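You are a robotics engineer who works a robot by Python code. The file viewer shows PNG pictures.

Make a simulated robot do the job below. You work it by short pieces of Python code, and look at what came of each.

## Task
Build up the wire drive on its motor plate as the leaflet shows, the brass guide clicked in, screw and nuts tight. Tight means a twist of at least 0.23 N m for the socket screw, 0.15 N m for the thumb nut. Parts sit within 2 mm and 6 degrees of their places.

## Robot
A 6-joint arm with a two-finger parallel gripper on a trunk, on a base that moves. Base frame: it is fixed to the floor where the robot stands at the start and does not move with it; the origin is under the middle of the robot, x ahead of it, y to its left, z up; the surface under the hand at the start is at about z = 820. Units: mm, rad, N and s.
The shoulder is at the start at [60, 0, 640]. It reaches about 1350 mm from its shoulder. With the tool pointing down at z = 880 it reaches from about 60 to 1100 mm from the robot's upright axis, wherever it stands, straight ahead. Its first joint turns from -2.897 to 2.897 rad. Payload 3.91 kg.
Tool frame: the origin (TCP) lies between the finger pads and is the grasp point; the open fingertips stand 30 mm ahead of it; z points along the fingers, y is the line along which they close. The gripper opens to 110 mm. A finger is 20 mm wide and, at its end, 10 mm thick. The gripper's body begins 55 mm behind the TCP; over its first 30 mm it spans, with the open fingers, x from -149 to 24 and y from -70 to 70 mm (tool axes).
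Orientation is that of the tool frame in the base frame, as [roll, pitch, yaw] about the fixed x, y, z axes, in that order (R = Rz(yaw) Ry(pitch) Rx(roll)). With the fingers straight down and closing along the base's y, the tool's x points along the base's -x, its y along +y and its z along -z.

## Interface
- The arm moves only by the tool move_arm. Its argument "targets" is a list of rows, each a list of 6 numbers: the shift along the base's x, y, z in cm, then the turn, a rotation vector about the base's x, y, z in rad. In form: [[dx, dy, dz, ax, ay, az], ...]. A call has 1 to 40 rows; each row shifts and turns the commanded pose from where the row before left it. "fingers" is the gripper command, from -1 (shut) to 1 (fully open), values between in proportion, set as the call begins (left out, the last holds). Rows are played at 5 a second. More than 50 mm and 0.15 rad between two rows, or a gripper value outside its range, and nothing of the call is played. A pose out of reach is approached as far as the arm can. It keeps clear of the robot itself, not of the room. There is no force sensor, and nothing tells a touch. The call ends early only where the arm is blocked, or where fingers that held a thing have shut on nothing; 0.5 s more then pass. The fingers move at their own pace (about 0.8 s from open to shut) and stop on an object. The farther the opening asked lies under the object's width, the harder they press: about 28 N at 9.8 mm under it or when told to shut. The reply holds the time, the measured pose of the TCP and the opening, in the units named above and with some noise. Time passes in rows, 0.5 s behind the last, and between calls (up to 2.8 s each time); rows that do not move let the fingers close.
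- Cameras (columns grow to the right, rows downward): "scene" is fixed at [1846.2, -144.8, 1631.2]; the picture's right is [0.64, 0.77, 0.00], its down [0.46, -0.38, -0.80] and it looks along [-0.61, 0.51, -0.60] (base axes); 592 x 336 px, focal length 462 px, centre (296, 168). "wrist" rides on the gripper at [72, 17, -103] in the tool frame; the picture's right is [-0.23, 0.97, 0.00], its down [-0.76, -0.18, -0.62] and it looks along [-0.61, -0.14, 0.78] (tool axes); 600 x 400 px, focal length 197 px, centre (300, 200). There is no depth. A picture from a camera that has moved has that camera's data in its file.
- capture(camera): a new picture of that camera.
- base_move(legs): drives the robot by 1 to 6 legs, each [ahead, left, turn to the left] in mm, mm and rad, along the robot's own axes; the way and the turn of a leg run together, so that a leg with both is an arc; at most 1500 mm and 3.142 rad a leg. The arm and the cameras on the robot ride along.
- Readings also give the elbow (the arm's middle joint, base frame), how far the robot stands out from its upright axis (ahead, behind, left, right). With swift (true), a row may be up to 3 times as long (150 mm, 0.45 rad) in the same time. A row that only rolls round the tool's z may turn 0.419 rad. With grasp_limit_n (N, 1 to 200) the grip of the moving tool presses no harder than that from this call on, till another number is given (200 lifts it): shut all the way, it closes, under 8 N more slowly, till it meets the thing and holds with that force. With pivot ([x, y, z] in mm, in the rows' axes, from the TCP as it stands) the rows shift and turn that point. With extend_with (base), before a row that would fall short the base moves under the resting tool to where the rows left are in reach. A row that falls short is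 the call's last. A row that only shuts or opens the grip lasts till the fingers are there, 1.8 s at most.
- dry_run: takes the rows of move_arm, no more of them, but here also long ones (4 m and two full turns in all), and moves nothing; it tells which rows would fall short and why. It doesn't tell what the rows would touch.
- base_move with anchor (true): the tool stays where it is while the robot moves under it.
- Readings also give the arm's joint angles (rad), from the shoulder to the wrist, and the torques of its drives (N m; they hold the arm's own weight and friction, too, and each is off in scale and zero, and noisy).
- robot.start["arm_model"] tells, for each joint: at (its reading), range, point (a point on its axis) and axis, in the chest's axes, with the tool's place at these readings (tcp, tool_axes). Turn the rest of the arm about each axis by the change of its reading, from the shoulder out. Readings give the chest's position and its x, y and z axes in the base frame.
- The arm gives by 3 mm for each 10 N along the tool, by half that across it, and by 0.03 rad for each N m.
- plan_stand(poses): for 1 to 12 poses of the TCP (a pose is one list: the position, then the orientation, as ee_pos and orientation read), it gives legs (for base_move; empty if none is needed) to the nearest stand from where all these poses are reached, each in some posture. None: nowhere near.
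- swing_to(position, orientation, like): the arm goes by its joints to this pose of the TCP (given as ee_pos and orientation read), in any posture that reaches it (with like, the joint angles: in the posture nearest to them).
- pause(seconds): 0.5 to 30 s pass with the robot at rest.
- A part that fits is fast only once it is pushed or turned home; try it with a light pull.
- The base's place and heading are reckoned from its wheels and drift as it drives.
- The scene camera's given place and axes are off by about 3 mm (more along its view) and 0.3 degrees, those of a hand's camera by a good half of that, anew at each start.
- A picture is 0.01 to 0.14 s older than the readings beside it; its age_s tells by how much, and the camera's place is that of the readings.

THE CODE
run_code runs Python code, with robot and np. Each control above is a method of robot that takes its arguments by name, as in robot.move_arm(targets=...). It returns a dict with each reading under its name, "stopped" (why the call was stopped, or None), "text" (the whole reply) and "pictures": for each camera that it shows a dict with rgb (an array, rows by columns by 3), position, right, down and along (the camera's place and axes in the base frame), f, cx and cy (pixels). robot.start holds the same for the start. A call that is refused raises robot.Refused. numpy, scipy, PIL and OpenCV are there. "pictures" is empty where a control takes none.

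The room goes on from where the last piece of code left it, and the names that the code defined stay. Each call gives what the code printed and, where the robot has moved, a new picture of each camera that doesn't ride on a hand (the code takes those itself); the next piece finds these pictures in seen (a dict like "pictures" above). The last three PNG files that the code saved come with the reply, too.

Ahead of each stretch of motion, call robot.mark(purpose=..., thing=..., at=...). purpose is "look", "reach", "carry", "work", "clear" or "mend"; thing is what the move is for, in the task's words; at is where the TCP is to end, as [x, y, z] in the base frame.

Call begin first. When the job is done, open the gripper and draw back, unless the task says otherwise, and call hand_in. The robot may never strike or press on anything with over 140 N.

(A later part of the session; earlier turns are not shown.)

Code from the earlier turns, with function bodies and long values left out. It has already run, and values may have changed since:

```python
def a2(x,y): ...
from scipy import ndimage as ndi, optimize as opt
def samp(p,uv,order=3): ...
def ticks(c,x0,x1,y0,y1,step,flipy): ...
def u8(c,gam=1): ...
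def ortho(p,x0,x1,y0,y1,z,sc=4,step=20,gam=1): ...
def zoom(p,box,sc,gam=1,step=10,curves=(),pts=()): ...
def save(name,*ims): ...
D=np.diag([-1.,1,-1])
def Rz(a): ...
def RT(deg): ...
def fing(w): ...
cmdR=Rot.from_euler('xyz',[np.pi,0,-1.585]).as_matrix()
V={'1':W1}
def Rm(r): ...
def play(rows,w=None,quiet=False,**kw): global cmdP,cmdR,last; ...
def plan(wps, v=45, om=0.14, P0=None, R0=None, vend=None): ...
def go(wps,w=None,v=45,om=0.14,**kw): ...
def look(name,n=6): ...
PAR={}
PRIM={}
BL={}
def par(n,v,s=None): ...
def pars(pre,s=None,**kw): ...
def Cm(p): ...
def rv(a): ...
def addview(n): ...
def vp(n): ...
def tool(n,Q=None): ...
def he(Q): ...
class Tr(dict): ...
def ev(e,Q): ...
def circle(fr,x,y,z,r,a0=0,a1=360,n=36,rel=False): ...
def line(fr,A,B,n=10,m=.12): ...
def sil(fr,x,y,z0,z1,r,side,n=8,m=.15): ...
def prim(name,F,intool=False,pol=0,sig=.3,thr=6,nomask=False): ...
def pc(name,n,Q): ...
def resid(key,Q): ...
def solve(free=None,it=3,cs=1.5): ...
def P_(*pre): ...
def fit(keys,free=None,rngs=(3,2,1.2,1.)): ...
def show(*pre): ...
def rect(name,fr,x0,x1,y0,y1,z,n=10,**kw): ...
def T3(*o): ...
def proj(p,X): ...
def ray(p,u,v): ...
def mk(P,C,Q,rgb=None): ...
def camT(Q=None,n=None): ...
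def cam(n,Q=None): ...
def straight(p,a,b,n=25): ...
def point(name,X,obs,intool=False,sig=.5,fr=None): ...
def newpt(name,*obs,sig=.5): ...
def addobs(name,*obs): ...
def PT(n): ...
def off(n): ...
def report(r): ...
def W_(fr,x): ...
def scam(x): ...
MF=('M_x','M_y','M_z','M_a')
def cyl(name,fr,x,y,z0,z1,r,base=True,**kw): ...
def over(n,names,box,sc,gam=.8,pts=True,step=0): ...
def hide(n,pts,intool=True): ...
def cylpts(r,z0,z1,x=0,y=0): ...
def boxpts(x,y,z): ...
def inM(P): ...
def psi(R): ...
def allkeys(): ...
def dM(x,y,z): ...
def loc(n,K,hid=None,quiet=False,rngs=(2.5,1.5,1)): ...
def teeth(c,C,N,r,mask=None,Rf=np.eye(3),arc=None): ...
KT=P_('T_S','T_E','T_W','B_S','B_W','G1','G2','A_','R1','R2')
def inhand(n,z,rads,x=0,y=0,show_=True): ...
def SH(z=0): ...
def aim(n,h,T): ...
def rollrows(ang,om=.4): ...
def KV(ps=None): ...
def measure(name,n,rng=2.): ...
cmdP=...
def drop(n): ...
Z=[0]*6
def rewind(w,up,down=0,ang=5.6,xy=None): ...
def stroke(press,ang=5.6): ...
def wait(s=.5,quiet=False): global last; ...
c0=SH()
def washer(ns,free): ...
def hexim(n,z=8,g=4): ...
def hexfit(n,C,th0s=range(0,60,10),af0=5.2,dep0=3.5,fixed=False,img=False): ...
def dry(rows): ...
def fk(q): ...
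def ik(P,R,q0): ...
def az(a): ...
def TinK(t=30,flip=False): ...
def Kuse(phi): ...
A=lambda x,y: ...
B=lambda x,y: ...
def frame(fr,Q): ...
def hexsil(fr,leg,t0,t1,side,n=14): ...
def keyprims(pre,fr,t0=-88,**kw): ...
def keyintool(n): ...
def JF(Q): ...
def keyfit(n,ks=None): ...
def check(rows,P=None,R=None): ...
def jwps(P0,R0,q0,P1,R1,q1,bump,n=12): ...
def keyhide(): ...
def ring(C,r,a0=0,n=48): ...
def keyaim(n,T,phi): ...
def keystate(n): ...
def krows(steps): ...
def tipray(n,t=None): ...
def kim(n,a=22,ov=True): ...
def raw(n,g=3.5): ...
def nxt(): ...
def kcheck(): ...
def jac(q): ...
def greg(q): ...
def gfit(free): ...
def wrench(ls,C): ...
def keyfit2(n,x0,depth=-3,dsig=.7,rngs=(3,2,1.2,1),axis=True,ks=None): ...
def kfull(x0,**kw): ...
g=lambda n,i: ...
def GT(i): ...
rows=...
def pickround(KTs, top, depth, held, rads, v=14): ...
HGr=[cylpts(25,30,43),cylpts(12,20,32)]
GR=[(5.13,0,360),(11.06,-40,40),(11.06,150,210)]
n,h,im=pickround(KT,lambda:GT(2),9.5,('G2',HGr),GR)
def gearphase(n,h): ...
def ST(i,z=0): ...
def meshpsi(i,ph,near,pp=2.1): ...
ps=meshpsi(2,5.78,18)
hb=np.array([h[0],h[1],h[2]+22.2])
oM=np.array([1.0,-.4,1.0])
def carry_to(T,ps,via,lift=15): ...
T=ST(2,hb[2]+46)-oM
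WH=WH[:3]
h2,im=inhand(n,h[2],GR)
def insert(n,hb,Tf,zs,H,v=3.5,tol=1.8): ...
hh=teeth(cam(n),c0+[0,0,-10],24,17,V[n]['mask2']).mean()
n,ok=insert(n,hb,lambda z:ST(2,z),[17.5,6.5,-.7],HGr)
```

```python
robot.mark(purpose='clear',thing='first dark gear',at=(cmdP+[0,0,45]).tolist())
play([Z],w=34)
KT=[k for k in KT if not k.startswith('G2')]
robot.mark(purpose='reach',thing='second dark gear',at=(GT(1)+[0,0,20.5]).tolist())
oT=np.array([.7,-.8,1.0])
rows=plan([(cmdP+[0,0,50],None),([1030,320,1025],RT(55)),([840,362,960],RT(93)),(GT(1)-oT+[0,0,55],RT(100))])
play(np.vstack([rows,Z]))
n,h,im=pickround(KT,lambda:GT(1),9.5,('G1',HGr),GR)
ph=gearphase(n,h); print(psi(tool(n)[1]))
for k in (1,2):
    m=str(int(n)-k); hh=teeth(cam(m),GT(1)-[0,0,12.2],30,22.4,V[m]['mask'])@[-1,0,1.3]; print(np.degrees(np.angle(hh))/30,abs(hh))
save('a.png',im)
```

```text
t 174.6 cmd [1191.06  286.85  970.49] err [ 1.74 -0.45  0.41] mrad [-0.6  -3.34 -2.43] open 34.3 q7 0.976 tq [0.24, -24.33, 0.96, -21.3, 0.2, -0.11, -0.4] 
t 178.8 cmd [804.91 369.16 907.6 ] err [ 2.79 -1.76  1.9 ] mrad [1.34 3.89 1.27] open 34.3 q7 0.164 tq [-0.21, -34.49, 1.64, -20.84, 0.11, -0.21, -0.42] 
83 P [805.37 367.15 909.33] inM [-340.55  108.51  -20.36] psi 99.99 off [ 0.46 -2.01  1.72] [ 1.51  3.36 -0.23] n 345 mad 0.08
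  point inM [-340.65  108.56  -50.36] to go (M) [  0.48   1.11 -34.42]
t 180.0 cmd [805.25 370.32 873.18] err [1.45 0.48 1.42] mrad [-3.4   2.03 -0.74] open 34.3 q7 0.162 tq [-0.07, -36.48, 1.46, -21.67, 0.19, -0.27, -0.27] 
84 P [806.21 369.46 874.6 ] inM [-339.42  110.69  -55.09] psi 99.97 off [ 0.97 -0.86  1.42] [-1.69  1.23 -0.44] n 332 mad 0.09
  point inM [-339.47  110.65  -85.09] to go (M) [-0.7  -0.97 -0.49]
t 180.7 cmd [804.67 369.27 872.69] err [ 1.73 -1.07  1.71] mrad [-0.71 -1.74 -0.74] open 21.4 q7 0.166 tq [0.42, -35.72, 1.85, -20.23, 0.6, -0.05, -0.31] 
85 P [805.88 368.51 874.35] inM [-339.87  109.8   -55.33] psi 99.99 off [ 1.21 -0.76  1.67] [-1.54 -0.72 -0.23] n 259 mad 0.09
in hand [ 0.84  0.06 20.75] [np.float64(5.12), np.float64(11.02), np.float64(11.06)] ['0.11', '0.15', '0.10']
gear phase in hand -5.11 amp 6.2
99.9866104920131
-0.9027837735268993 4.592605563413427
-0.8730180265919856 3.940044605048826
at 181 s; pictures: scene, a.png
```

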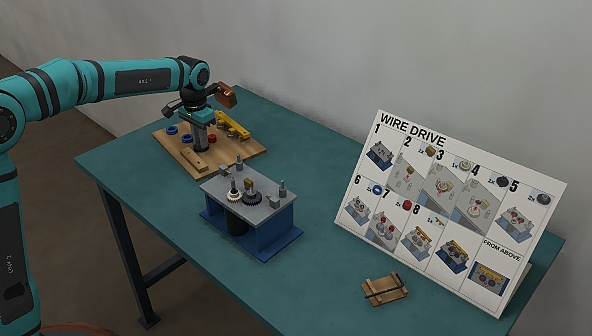

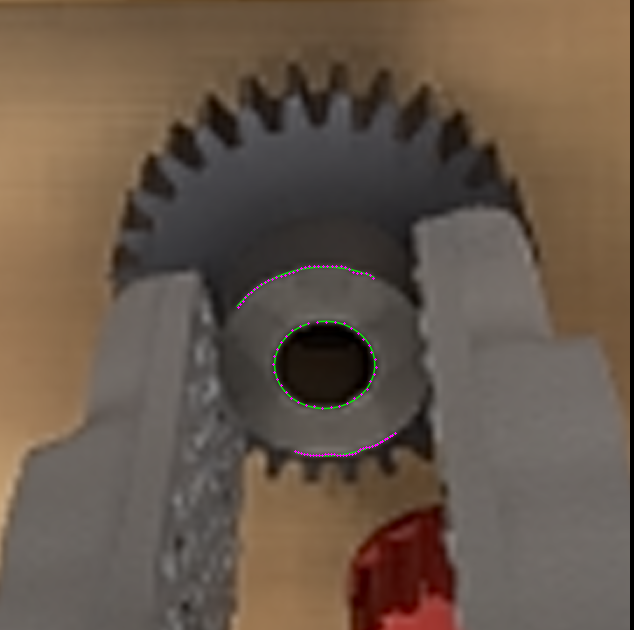

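```python
ps=meshpsi(1,-5.0,183,2.0); hb=np.array([h[0],h[1],h[2]+22.2]); print(ps,hb)
oM=np.array([.7,-.6,1.3])
robot.mark(purpose='carry',thing='second dark gear',at=ST(1,hb[2]).tolist())
T=ST(1,hb[2]+42)-oM-RT(ps)@[hb[0],hb[1],0]
carry_to(T,ps,[([830,355,965],.25),([950,310,1045],.6),(T+[-15,0,28],1)])
pars('g_',z=(22.1,.5)); prim('Yo2',circle(MF,'m_dx','m_dy','g_z','G_r'),thr=15)
KS=P_('Md1','Mp','Mq','Xw','Yo2')
n=nxt(); loc(n,KV(),HGr); h2,im=inhand(n,h[2],GR); gearphase(n,h2)
play(np.vstack([plan([(aim(n,hb,ST(1,24.5)),None)],v=9),Z]))
n=nxt(); loc(n,KV(),HGr)
hh=teeth(cam(n),c0+[0,0,-10],24,17,V[n]['mask2']).mean(); print('pinion phase %.2f'%(np.degrees(np.angle(hh))/24))
im=over(n,KV(),(100,0,500,250),2.5)
n,ok=insert(n,hb,lambda z:ST(1,z),[17.5,6.5,-.7],HGr); print(ok); aim(n,hb,ST(1)); wrench([last],ST(1,10))
save('a.png',im,zoom(cam(n),(220,80,380,230),5,.6,0))
```

```text
183.97662007304473 [ 0.84  0.06 42.95]
t 184.8 cmd [1126.18  278.7  1013.34] err [ 1.72 -0.7   0.86] mrad [-5.44 -2.38 -2.41] open 21.4 q7 -1.81 tq [2.15, -22.23, 1.42, -21.48, 0.2, 0.07, -0.3] 
86 P [1127.34  277.75 1014.53] inM [-32.36 -20.62  84.84] psi -176.27 off [ 1.16 -0.95  1.19] [-5.57 -0.93 -4.36] n 196 mad 0.14
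in hand [ 0.8   0.08 20.75] [np.float64(5.14), np.float64(11.07), np.float64(11.05)] ['0.10', '0.12', '0.11']
gear phase in hand -4.98 amp 4.3
  point inM [-31.52 -20.97  41.89] to go (M) [ -0.42   0.66 -17.39]
t 185.7 cmd [1125.68  279.3   995.94] err [ 2.12 -2.6   0.06] mrad [-3.58 -0.24 -2.41] open 21.4 q7 -1.81 tq [0.77, -22.88, 2.49, -21.76, 0.44, 0.03, -0.41] 
87 P [1126.14  277.34  997.2 ] inM [-33.6  -20.87  67.51] psi -176.27 off [ 0.46 -1.96  1.25] [-4.72 -0.61 -4.25] n 180 mad 0.17
pinion phase 1.89
  point inM [-32.77 -21.18  24.56] to go (M) [ 0.83  0.87 -7.06]
t 187.2 cmd [1126.39  280.27  988.88] err [ 0.61 -1.97  1.82] mrad [-11.63   0.21  -2.4 ] open 21.4 q7 -1.81 tq [0.21, -21.86, 1.0, -22.53, 0.41, -0.84, -0.23] 
88 P [1126.72  279.05  991.01] inM [-32.81 -19.25  61.33] psi -176.27 off [ 0.33 -1.22  2.13] [-10.78  -0.3   -4.32] n 179 mad 0.18
   short by 0.88
  point inM [-32.02 -19.82  18.38] to go (M) [  0.08  -0.49 -11.88]
t 188.6 cmd [1126.39  280.27  977.  ] err [ 0.91 -3.07  1.8 ] mrad [-9.5  -1.64 -5.41] open 21.4 q7 -1.81 tq [1.76, -20.05, 2.43, -21.44, 0.36, -1.27, -0.56] 
89 P [1126.66  278.96  979.07] inM [-32.88 -19.33  49.39] psi -176.31 off [ 0.26 -1.31  2.07] [-10.17  -0.97  -4.97] n 175 mad 0.18
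   short by -0.06
  point inM [-32.06 -19.88   6.44] to go (M) [ 0.12 -0.43 -7.14]
t 189.5 cmd [1126.39  280.27  969.86] err [ 0.11 -2.07  3.14] mrad [-2.38 -3.17 -3.41] open 21.4 q7 -1.808 tq [0.37, -19.3, 1.11, -19.87, 0.38, -0.52, -0.36] 
90 P [1126.63  278.75  972.66] inM [-32.93 -19.53  42.97] psi -176.29 off [ 0.24 -1.52  2.8 ] [-5.54 -1.61 -4.61] n 172 mad 0.19
   short by 0.72
True
  point inM [-32.06 -19.89   0.02] to go (M) [ 0.12 -0.42 -0.02]
189.5 dt [-0.31  2.99  1.07 -0.06 -0.53 -0.02] wrench [ 0.37  2.44 -3.53 -0.03 -0.03  0.02] +- [0.9  1.03 1.17 0.19 0.18 0.07]
at 190 s; pictures: scene, a.png
```

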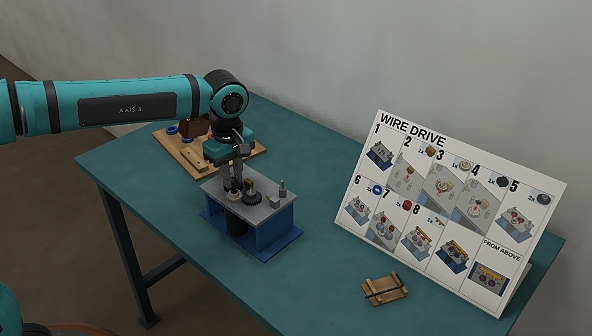

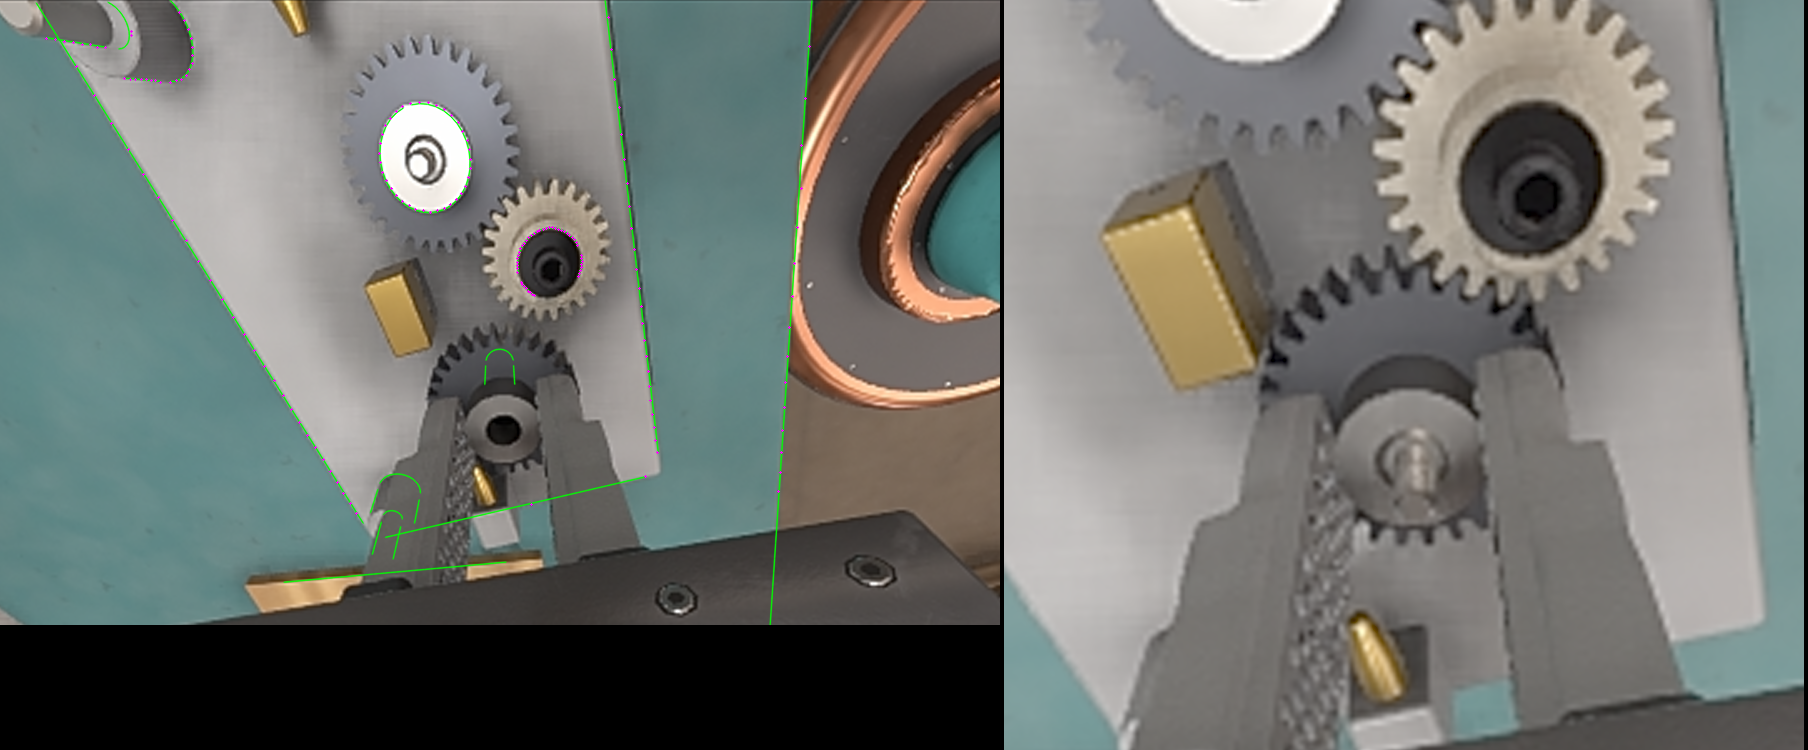

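```python
print({k[0]:round(float(np.median(resid(k,PAR))),2) for k in BL if k[1]==n})
robot.mark(purpose='clear',thing='second dark gear',at=(cmdP+[0,0,45]).tolist())
play([Z],w=50)
KT=[k for k in KT if not k.startswith('G1')]
def RTp(i): return np.array([PAR['R%dx'%i],PAR['R%dy'%i],PAR['R_z']])
robot.mark(purpose='reach',thing='first blue roll',at=(RTp(2)+[0,0,20.5]).tolist())
oT=np.array([.9,-1.,1.5])
rows=plan([(cmdP+[0,0,52],None),([1000,305,1020],RT(185)),([775,352,945],RT(187)),(RTp(2)-oT+[0,0,52],RT(187))])
play(np.vstack([rows,Z]))
HR=[cylpts(20,20,34)]; RR=[(11.97,-60,60),(11.97,120,240),(18.55,150,210)]
n,h,im=pickround(KT,lambda:RTp(2),9.5,('R2',HR),RR)
save('a.png',im,over(str(int(n)-2),KT,(50,0,500,240),2.6))
```

```text
{'B_S': -0.23, 'Mp2r': -0.08, 'Mp2b': 0.08, 'Mq2r': -0.35, 'Xw0': -0.05, 'Xw1': 0.33, 'Xw2': 0.14, 'Yo2': 0.09, 'MeN': 0.06, 'MeS': 0.09}
t 190.3 cmd [1126.39  280.27  969.86] err [ 0.01 -0.57  1.84] mrad [-3.58 -0.24 -5.41] open 50.5 q7 -1.81 tq [2.02, -22.09, 0.57, -20.55, 0.41, 0.26, -0.41] 
t 194.2 cmd [738.3  359.71 894.11] err [-0.1  -1.91  0.69] mrad [-4.07 -4.53 -0.18] open 50.5 q7 -1.257 tq [1.7, -36.64, 2.01, -20.35, 0.56, 0.04, -0.21] 
91 P [738.34 359.02 894.69] inM [-408.07  108.86  -35.  ] psi -172.96 off [ 0.04 -0.69  0.58] [-2.78 -4.39  0.71] n 178 mad 0.11
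  point inM [-407.95  108.76  -65.  ] to go (M) [  0.69  -0.32 -29.78]
t 195.4 cmd [739.03 359.48 864.33] err [ 0.87 -0.78  0.97] mrad [-4.07 -4.53 -0.18] open 50.5 q7 -1.258 tq [0.64, -37.54, 1.7, -20.63, 0.44, -0.17, -0.4] 
92 P [740.02 358.54 865.18] inM [-406.47  108.18  -64.51] psi -172.97 off [ 0.98 -0.94  0.85] [-2.78 -4.11  0.43] n 147 mad 0.10
  point inM [-406.35  108.08  -94.51] to go (M) [-0.9   0.36 -1.07]
t 196.0 cmd [738.1  359.72 863.26] err [ 0.   -1.62  1.04] mrad [-3.83 -6.51 -0.19] open 35.7 q7 -1.255 tq [0.21, -35.82, 1.37, -20.1, 0.53, 0.06, -0.42] 
93 P [738.49 358.83 864.98] inM [-407.95  108.66  -64.71] psi -172.97 off [ 0.39 -0.89  1.72] [-3.32 -5.66  0.5 ] n 73 mad 0.08
in hand [-0.91 -0.02 21.37] [np.float64(11.88), np.float64(11.93), np.float64(18.47)] ['0.27', '0.17', '0.10']
at 196 s; pictures: scene, a.png
```

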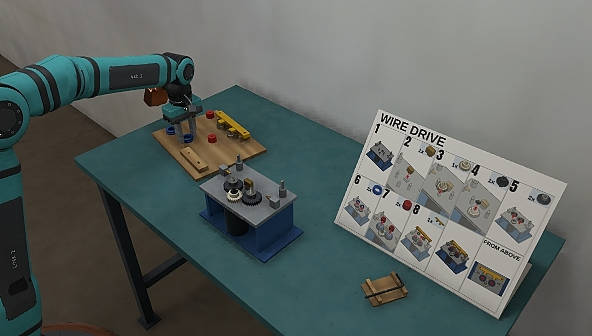

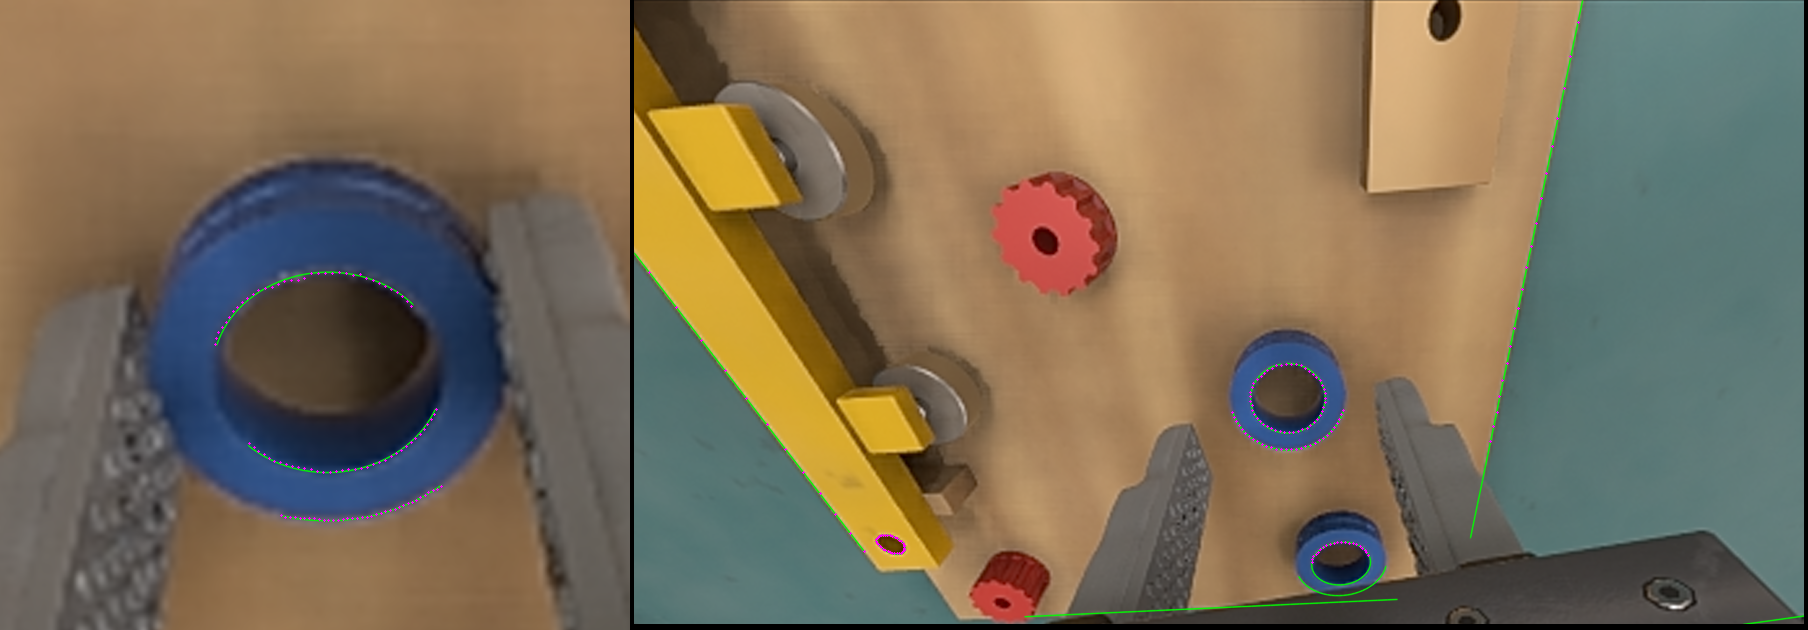

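```python
prim('Yo1',circle(MF,'-m_dx','m_dy','g_z','G_r'),thr=15)
KS=P_('Mp','Mq','Xw','Yo')
def placeroll(i,h,name):
    hb=np.array([h[0],h[1],h[2]+12.2]); ps=187
    robot.mark(purpose='carry',thing=name,at=ST(i,hb[2]+10).tolist())
    T=ST(i,hb[2]+36)-np.array([.6,-.9,1.3])-RT(ps)@[hb[0],hb[1],0]
    carry_to(T,ps,[(cmdP+[45,-10,85],.25),([950,310,1035],.6),(T+[-15,0,30],1)])
    n=nxt(); loc(n,KV(),HR); h2,im=inhand(n,h[2],RR,h[0],h[1]); im=over(n,KV(),(100,0,500,250),2.5)
    assert np.linalg.norm(h2-h)<.6
    n,ok=insert(n,hb,lambda z:ST(i,z),[18,9.3],HR,v=4); print(ok); aim(n,hb,ST(i,10)); wrench([last],ST(i,10))
    save('a.png',im,zoom(cam(n),(220,80,380,230),5,.6,0)); return n
def insert(n,hb,Tf,zs,H,v=3.5,tol=1.8):
    for i,z in enumerate(zs):
        t=aim(n,hb,Tf(z))
        if i==0:
            w0=np.r_[t[:2],cmdP[2]-.12*(cmdP[2]-t[2])]; rows=np.vstack([np.r_[w0-cmdP,0,0,0],plan([(t,None)],v=v,P0=w0)])
        else: rows=plan([(np.r_[cmdP[:2],t[2]],None)],v=v)
        play(rows); n=nxt(); loc(n,KV(),H); P,R=tool(n); e=(P+R@hb)[2]-Tf(z)[2]; print('   short by %.2f'%e)
        if e>tol: return n,False
    return n,True
n=placeroll(2,h,'first blue roll')
```

```text
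t 200.4 cmd [1191.39  287.11  997.95] err [ 1.81 -1.01  0.55] mrad [-6.06 -4.77 -0.19] open 35.7 q7 -1.976 tq [0.79, -24.32, 1.08, -21.47, 0.33, -0.05, -0.44] 
94 P [1193.56  286.41  998.89] inM [ 34.43 -20.34  69.21] psi -172.98 off [ 2.17 -0.7   0.94] [-3.87 -4.44  0.35] n 119 mad 0.12
in hand [-0.93  0.28 21.37] [np.float64(11.84), np.float64(11.87), np.float64(18.5)] ['0.37', '0.12', '0.20']
  point inM [ 33.65 -20.46  35.64] to go (M) [ -1.71   0.15 -17.64]
t 201.9 cmd [1189.68  287.04  980.32] err [ 0.72 -0.14  3.18] mrad [-3.83 -6.51 -0.19] open 35.7 q7 -1.97 tq [-0.31, -20.14, 1.73, -17.38, 0.76, 0.51, -0.17] 
95 P [1190.62  286.82  984.82] inM [ 31.56 -19.57  55.13] psi -172.96 off [ 0.95 -0.23  4.5 ] [-2.75 -5.99  0.75] n 111 mad 0.15
   short by 3.56
False
  point inM [ 30.84 -19.66  21.56] to go (M) [  1.1   -0.65 -11.56]
201.9 dt [-0.96  4.3   3.63  0.34  0.47  0.17] wrench [-1.84 -0.81 -6.69 -0.08 -0.01 -0.18] +- [0.87 0.99 1.15 0.19 0.18 0.07]
at 202 s; pictures: scene, a.png
```

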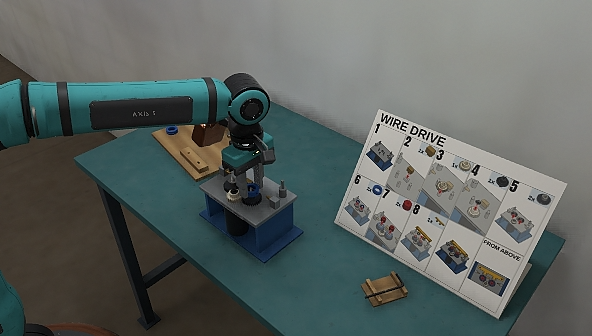

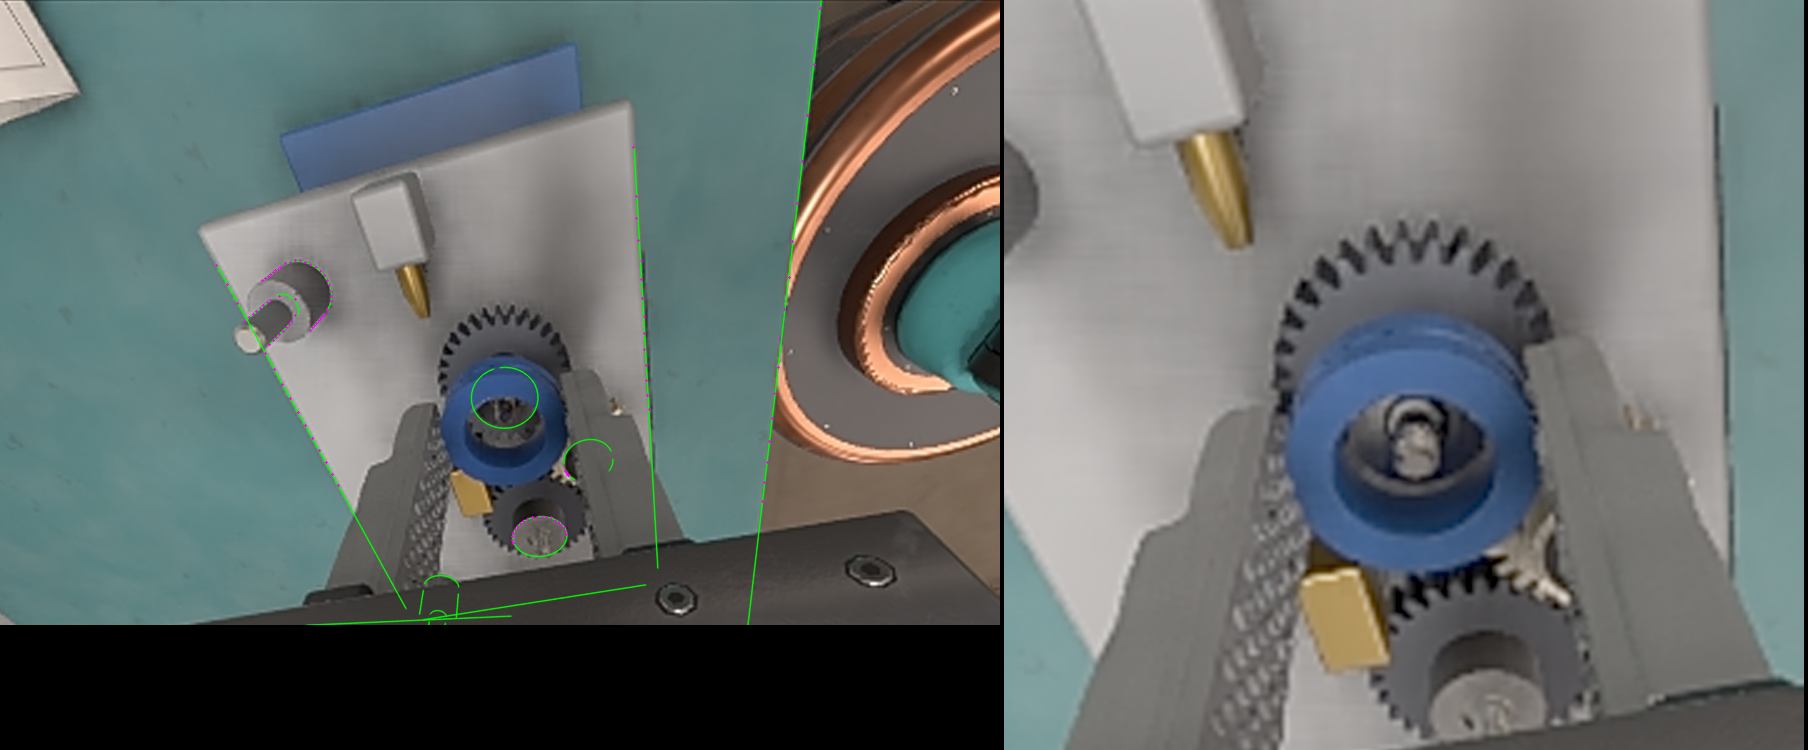

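```python
h2,im=inhand(n,h[2],RR,h[0],h[1]); hb=np.array([h[0],h[1],h[2]+12.2])
play([np.r_[dM(.4,-.2,2),0,0,0],np.r_[dM(.8,-.5,.3),0,0,0],[0,0,-.8,0,0,0],[0,0,-1.5,0,0,0]])
n=nxt(); loc(n,KV(),HR); t=aim(n,hb,ST(2,9.3))
if t[2]-cmdP[2]>-10.5:
    play(plan([(np.r_[cmdP[:2],t[2]],None)],v=4)); n=nxt(); loc(n,KV(),HR); aim(n,hb,ST(2,10))
wrench([last],ST(2,10)); save('a.png',zoom(cam(n),(220,80,380,230),5,.6,0))
```

```text
in hand [-0.93  0.08 21.37] [np.float64(11.86), np.float64(11.89), np.float64(18.55)] ['0.31', '0.14', '0.23']
t 202.9 cmd [1190.95  286.5   980.32] err [-0.35  0.3   3.18] mrad [-4.07 -4.53 -0.18] open 35.7 q7 -1.972 tq [2.06, -22.01, 2.41, -16.85, 0.06, 0.23, -0.41] 
96 P [1190.72  286.82  984.67] inM [ 31.66 -19.58  54.98] psi -172.99 off [-0.24  0.32  4.35] [-3.36 -3.55  0.21] n 109 mad 0.13
  point inM [ 30.85 -19.68  21.41] to go (M) [  1.09  -0.63 -12.11]
202.9 dt [ 1.41  2.44  4.18 -0.37  0.19 -0.07] wrench [ 1.34 -1.7  -6.18  0.08  0.04  0.06] +- [0.87 0.99 1.15 0.19 0.18 0.07]
at 203 s; pictures: scene, a.png
```

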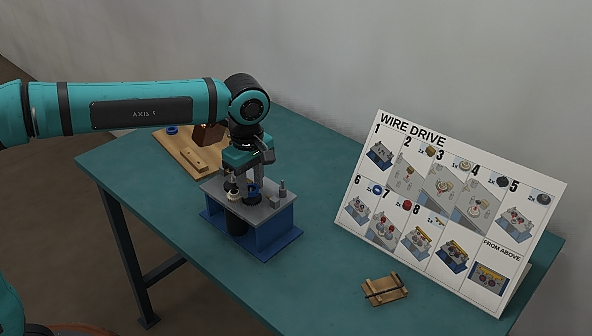

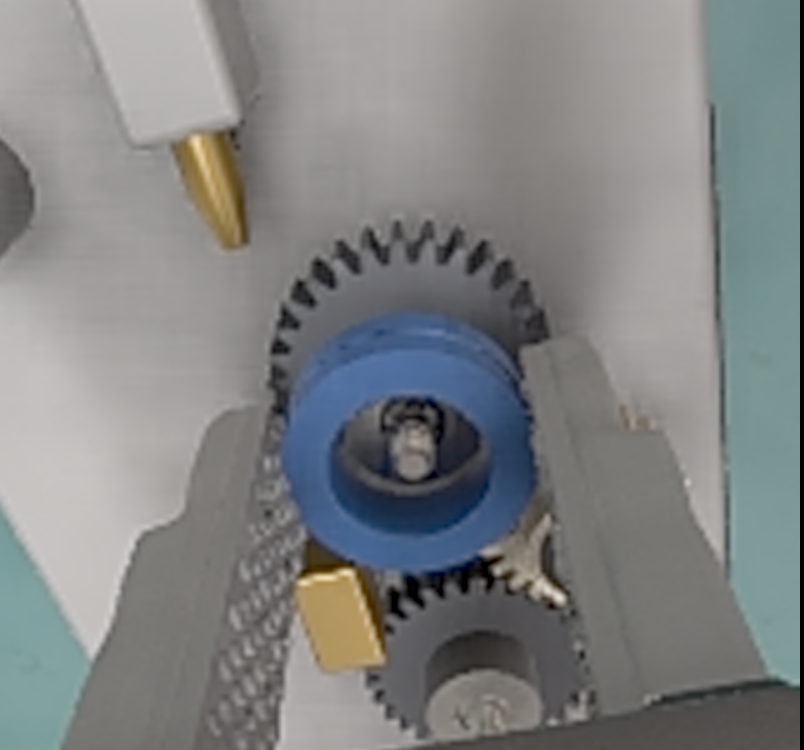

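```python
robot.mark(purpose='mend',thing='first blue roll',at=ST(2,hb[2]+10).tolist())
play([[0,0,2.3,0,0,0],[0,0,2.3,0,0,0]]); n=nxt(); loc(n,KV(),HR)
n,ok=insert(n,hb,lambda z:ST(2,z),[19,9.3],HR,v=2.5); print(ok); aim(n,hb,ST(2,10))
wrench([last],ST(2,10)); save('a.png',zoom(cam(n),(220,80,380,230),5,.6,0))
```

```text
t 203.6 cmd [1190.95  286.5   984.92] err [ 0.85 -0.8  -0.32] mrad [-4.07 -4.53 -0.18] open 35.7 q7 -1.974 tq [1.47, -25.58, 1.84, -22.09, 0.36, 0.17, -0.28] 
97 P [1191.28  286.64  984.71] inM [ 32.19 -19.83  55.03] psi -172.97 off [ 0.32  0.14 -0.21] [-3.58 -3.53  0.59] n 107 mad 0.11
  point inM [ 31.38 -19.93  21.46] to go (M) [ 0.55 -0.38 -2.46]
t 204.3 cmd [1191.55  286.19  982.46] err [0.75 1.01 1.34] mrad [-2.33 -2.3  -0.18] open 35.7 q7 -1.977 tq [1.32, -22.58, 0.91, -18.18, 0.24, 0.24, -0.41] 
98 P [1192.55  285.73  985.12] inM [ 33.34 -20.89  55.44] psi -172.96 off [ 1.   -0.47  2.66] [-2.33 -2.17  0.7 ] n 110 mad 0.12
   short by 2.87
False
  point inM [ 32.49 -20.95  21.87] to go (M) [ -0.55   0.64 -11.87]
204.3 dt [ 0.67  1.81  2.84 -0.19  0.2  -0.07] wrench [ 0.52 -1.21 -4.26  0.04  0.02  0.06] +- [0.87 0.99 1.15 0.19 0.18 0.07]
at 204 s; pictures: scene, a.png
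```

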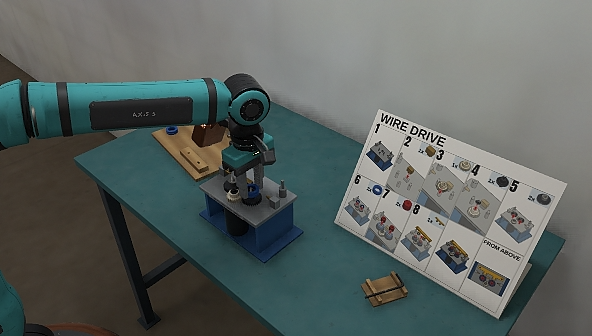

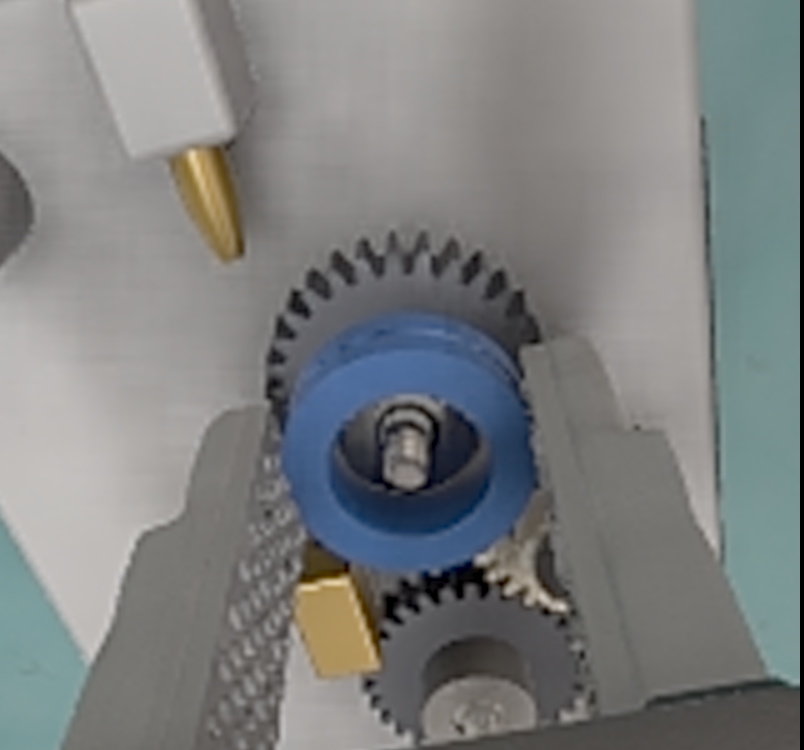

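```python
ims=[]
for m in ('96','97','98'):
    P,R=tool(m); c=cam(m); rb=P+R@hb; rt=P+R@h
    ims.append(np.vstack([zoom(c,(282,155,322,192),14,.55,0,curves=[ring(ST(2,33),3),ring(ST(2,22),5),ring(ST(2,22),11),ring(rt,11.9)]),zoom(c,(282,155,322,192),14,.55,0)]))
    o=opt.minimize(lambda x:-abs(teeth(c,ST(2,10)+dM(x[0],x[1],0),30,22.2,V[m]['mask2'],arc=(-65,75)).mean()),[0,0],method='Nelder-Mead',options=dict(initial_simplex=[[0,0],[.3,0],[0,.3]])); print(m,o.x,o.fun)
save('a.png',*ims)
P,R=tool('93'); save('b.png',zoom(camT(PAR,'93'),(272,140,332,198),14,.55,0,curves=[ring(hb,11.9),ring(hb,18.5),ring(h,11.9)]),zoom(cam('90'),(282,155,322,192),14,.55,0,curves=[ring(ST(1,33),3),ring(ST(1,22),5),ring(ST(1,22),11)]))
```

```text
96 [-0.14 -0.38] -15.050638603810322
97 [ 0.05 -0.45] -15.426041475673347
98 [-0.04 -0.51] -13.565629325831733
at 204 s; pictures: a.png, b.png
```

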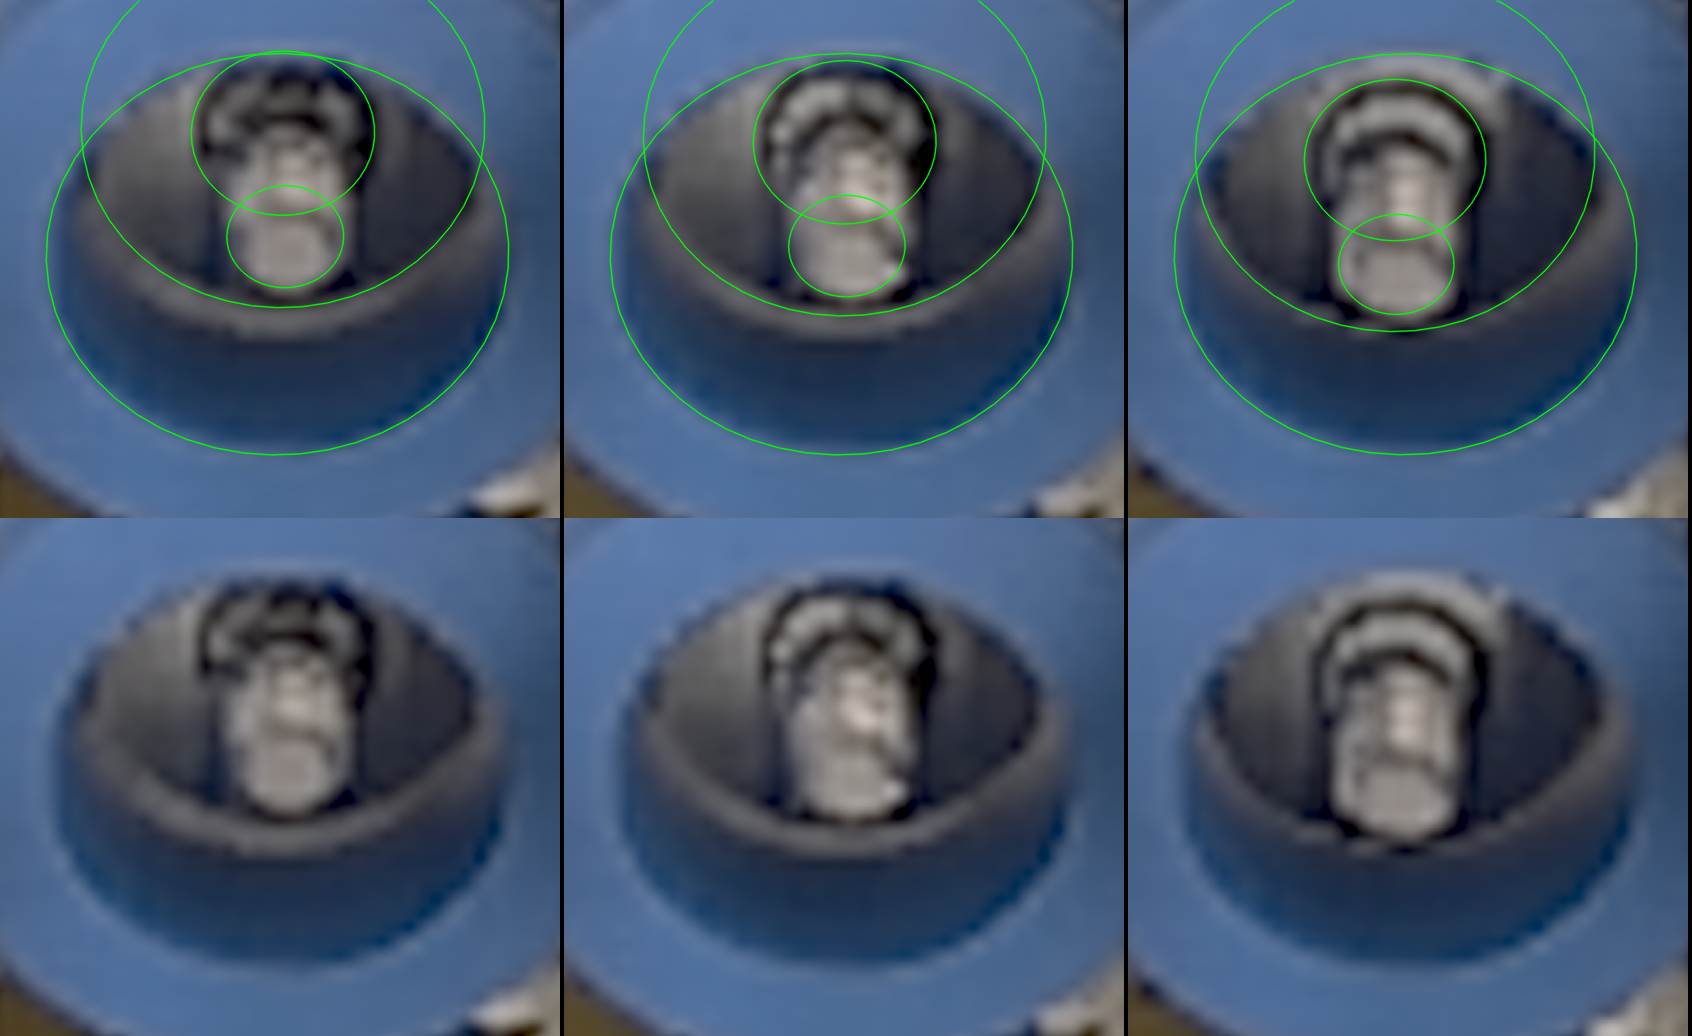

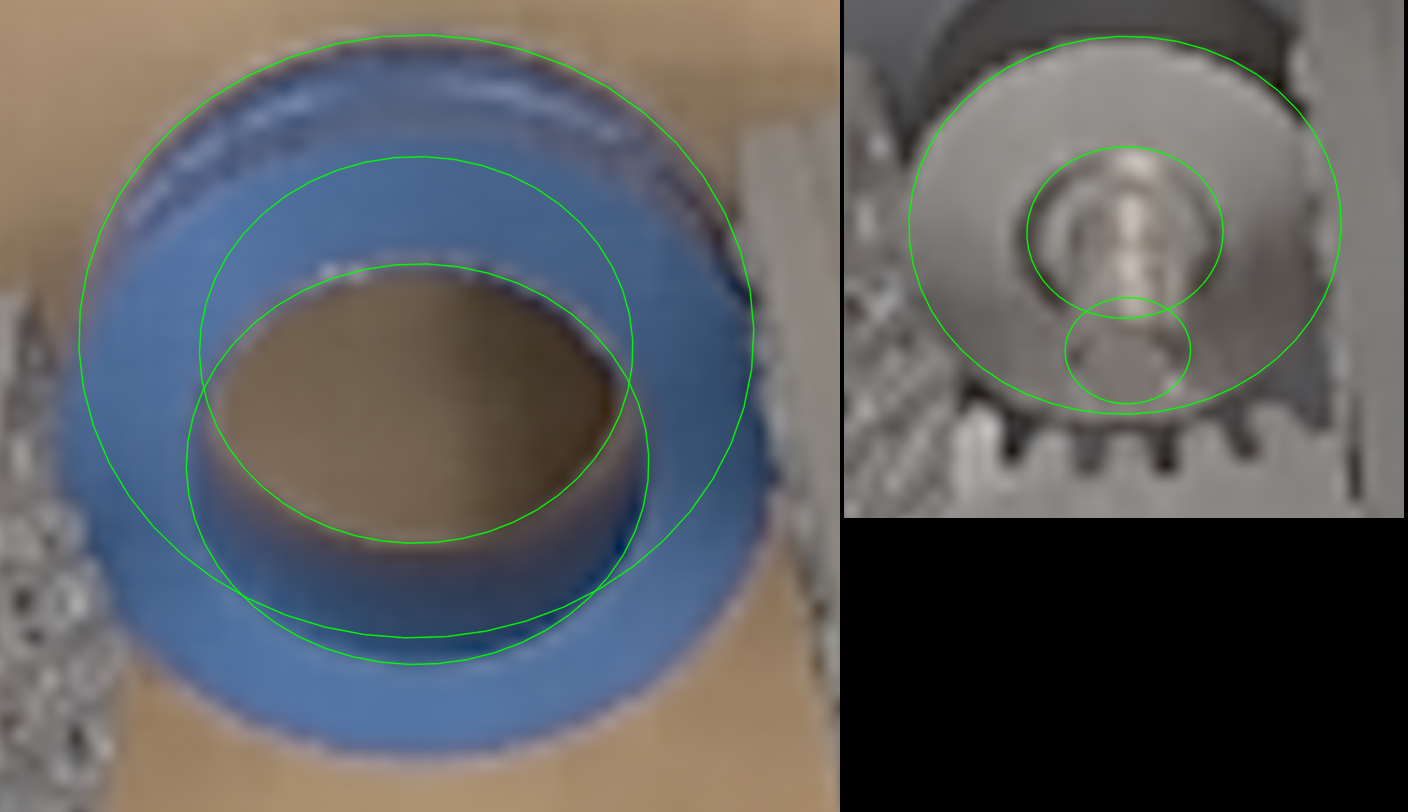

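```python
play([np.r_[dM(-.2,.2,1.1),0,0,0],np.r_[dM(-.4,.35,0),0,0,0],[0,0,-.5,0,0,0],[0,0,-1.0,0,0,0]]); n=nxt(); loc(n,KV(),HR); t=aim(n,hb,ST(2,9.3)); P,R=tool(n)
if inM(P+R@hb)[2]<21:
    play(plan([(np.r_[cmdP[:2],t[2]],None)],v=4)); n=nxt(); loc(n,KV(),HR); aim(n,hb,ST(2,10))
wrench([last],ST(2,10)); save('a.png',zoom(cam(n),(220,80,380,230),5,.6,0))
```

```text
t 205.2 cmd [1190.89  286.66  982.06] err [1.31 0.74 1.64] mrad [-4.07 -4.53 -0.18] open 35.7 q7 -1.976 tq [0.53, -22.41, 1.29, -18.57, 0.74, -0.01, -0.25] 
99 P [1192.52  285.92  984.95] inM [ 33.34 -20.7   55.27] psi -172.98 off [ 1.64 -0.74  2.89] [-3.72 -3.88  0.37] n 114 mad 0.12
  point inM [ 32.54 -20.81  21.69] to go (M) [ -0.6    0.5  -12.39]
205.2 dt [-0.12  2.03  2.44  0.31 -0.05  0.09] wrench [-0.95  0.26 -4.09  0.04  0.03 -0.1 ] +- [0.87 0.99 1.15 0.19 0.18 0.07]
at 205 s; pictures: scene, a.png
```

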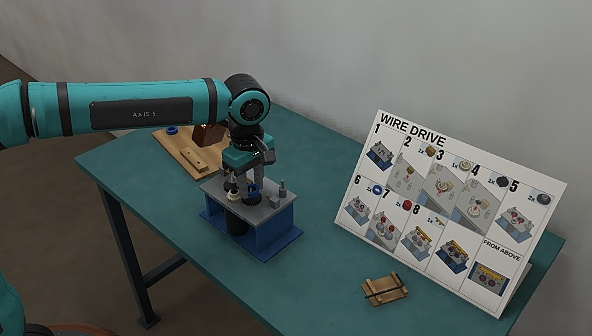

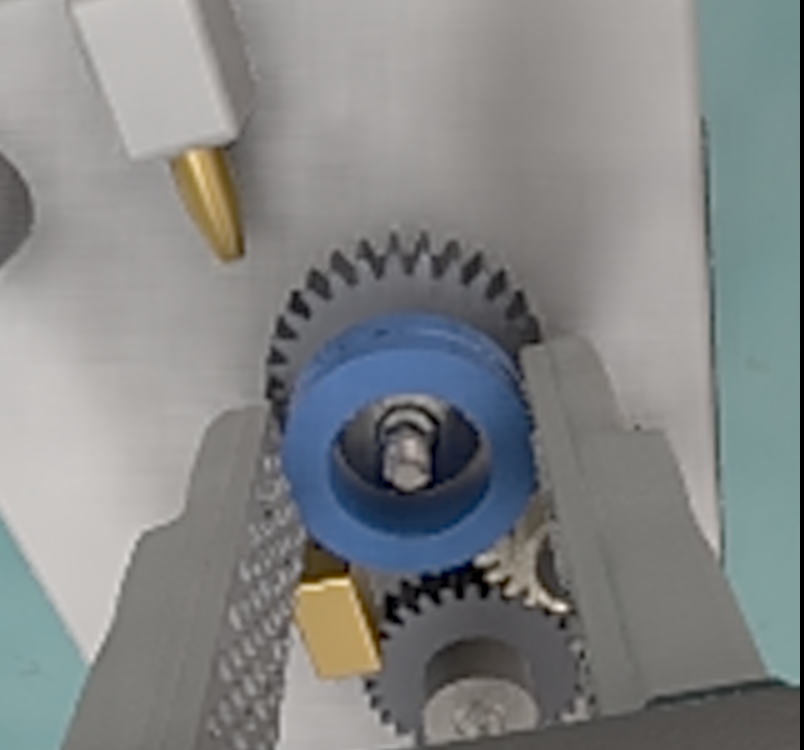

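```python
def centre(hb,Tf,z,H,tol=.35,n=None,tries=3):
    for i in range(tries):
        if n is None: n=nxt(); loc(n,KV(),H)
        t=aim(n,hb,Tf(z)); d=t-cmdP
        if np.hypot(*d[:2])<tol or i==tries-1: return n
        play([np.r_[d[:2]*.85,0,0,0,0]]); n=None
play([[0,0,1.6,0,0,0],[0,0,1.6,0,0,0]])
n=centre(hb,lambda z:ST(2,z),23,HR)
n,ok=insert(n,hb,lambda z:ST(2,z),[19.5,9.3],HR,v=3); print(ok); aim(n,hb,ST(2,10))
wrench([last],ST(2,10)); save('a.png',zoom(cam(n),(220,80,380,230),5,.6,0))
```

```text
t 205.8 cmd [1190.89  286.66  985.26] err [ 1.91 -0.46  0.24] mrad [-6.06 -4.77 -0.19] open 35.7 q7 -1.976 tq [0.5, -25.47, 2.0, -22.08, 0.22, -0.05, -0.4] 
100 P [1192.49  286.09  985.05] inM [ 33.33 -20.53  55.36] psi -172.95 off [ 1.61 -0.57 -0.22] [-4.28 -2.99  0.83] n 111 mad 0.13
  point inM [ 32.5  -20.65  21.79] to go (M) [-0.56  0.34  1.21]
t 206.2 cmd [1190.38  286.89  985.26] err [ 2.32 -0.99  0.14] mrad [-6.06 -4.77 -0.19] open 35.7 q7 -1.974 tq [-0.79, -24.64, 2.12, -21.8, 0.3, 0.16, -0.26] 
101 P [1192.23  286.27  985.69] inM [ 33.09 -20.31  56.  ] psi -172.97 off [ 1.85 -0.62  0.42] [-4.18 -3.63  0.58] n 111 mad 0.13
  point inM [ 32.28 -20.43  22.43] to go (M) [-0.34  0.12  0.57]
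t 206.9 cmd [1190.07  286.96  985.26] err [0.93 1.14 1.64] mrad [-6.06 -4.77 -0.19] open 35.7 q7 -1.972 tq [0.94, -24.46, 1.68, -21.84, 0.34, 0.25, -0.26] 
102 P [1191.44  287.11  986.37] inM [ 32.42 -19.38  56.69] psi -172.98 off [1.37 0.16 1.11] [-4.25 -4.53  0.39] n 107 mad 0.13
  point inM [ 31.64 -19.51  23.12] to go (M) [ 0.3  -0.8  -0.12]
  point inM [ 31.64 -19.51  23.12] to go (M) [ 0.3  -0.8  -3.62]
t 207.8 cmd [1190.47  286.2   981.65] err [ 1.23 -0.8  -1.75] mrad [-6.06 -4.77 -0.19] open 35.7 q7 -1.972 tq [0.35, -24.15, 1.59, -20.45, 0.35, 0.01, -0.2] 
103 P [1191.29  286.11  982.5 ] inM [ 32.14 -20.35  52.81] psi -173.01 off [ 0.82 -0.09  0.85] [-4.32 -4.   -0.12] n 108 mad 0.13
   short by -0.26
  point inM [ 31.34 -20.48  19.24] to go (M) [ 0.6   0.17 -9.94]
t 209.1 cmd [1190.47  286.2   971.71] err [ 0.73 -0.6   1.59] mrad [-4.07 -4.53 -0.18] open 35.7 q7 -1.974 tq [0.81, -24.67, 1.14, -20.13, 0.49, 0.03, -0.35] 
104 P [1191.41  285.86  973.07] inM [ 32.23 -20.62  43.39] psi -172.96 off [ 0.94 -0.34  1.36] [-3.99 -3.47  0.71] n 106 mad 0.13
   short by 0.51
True
  point inM [ 31.42 -20.74   9.81] to go (M) [0.52 0.43 0.19]
209.1 dt [ 0.16 -0.32  0.8   0.06 -0.01 -0.01] wrench [-0.19 -0.37 -0.67  0.06  0.01  0.  ] +- [0.9  1.02 1.15 0.19 0.18 0.07]
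at 209 s; pictures: scene, a.png
```

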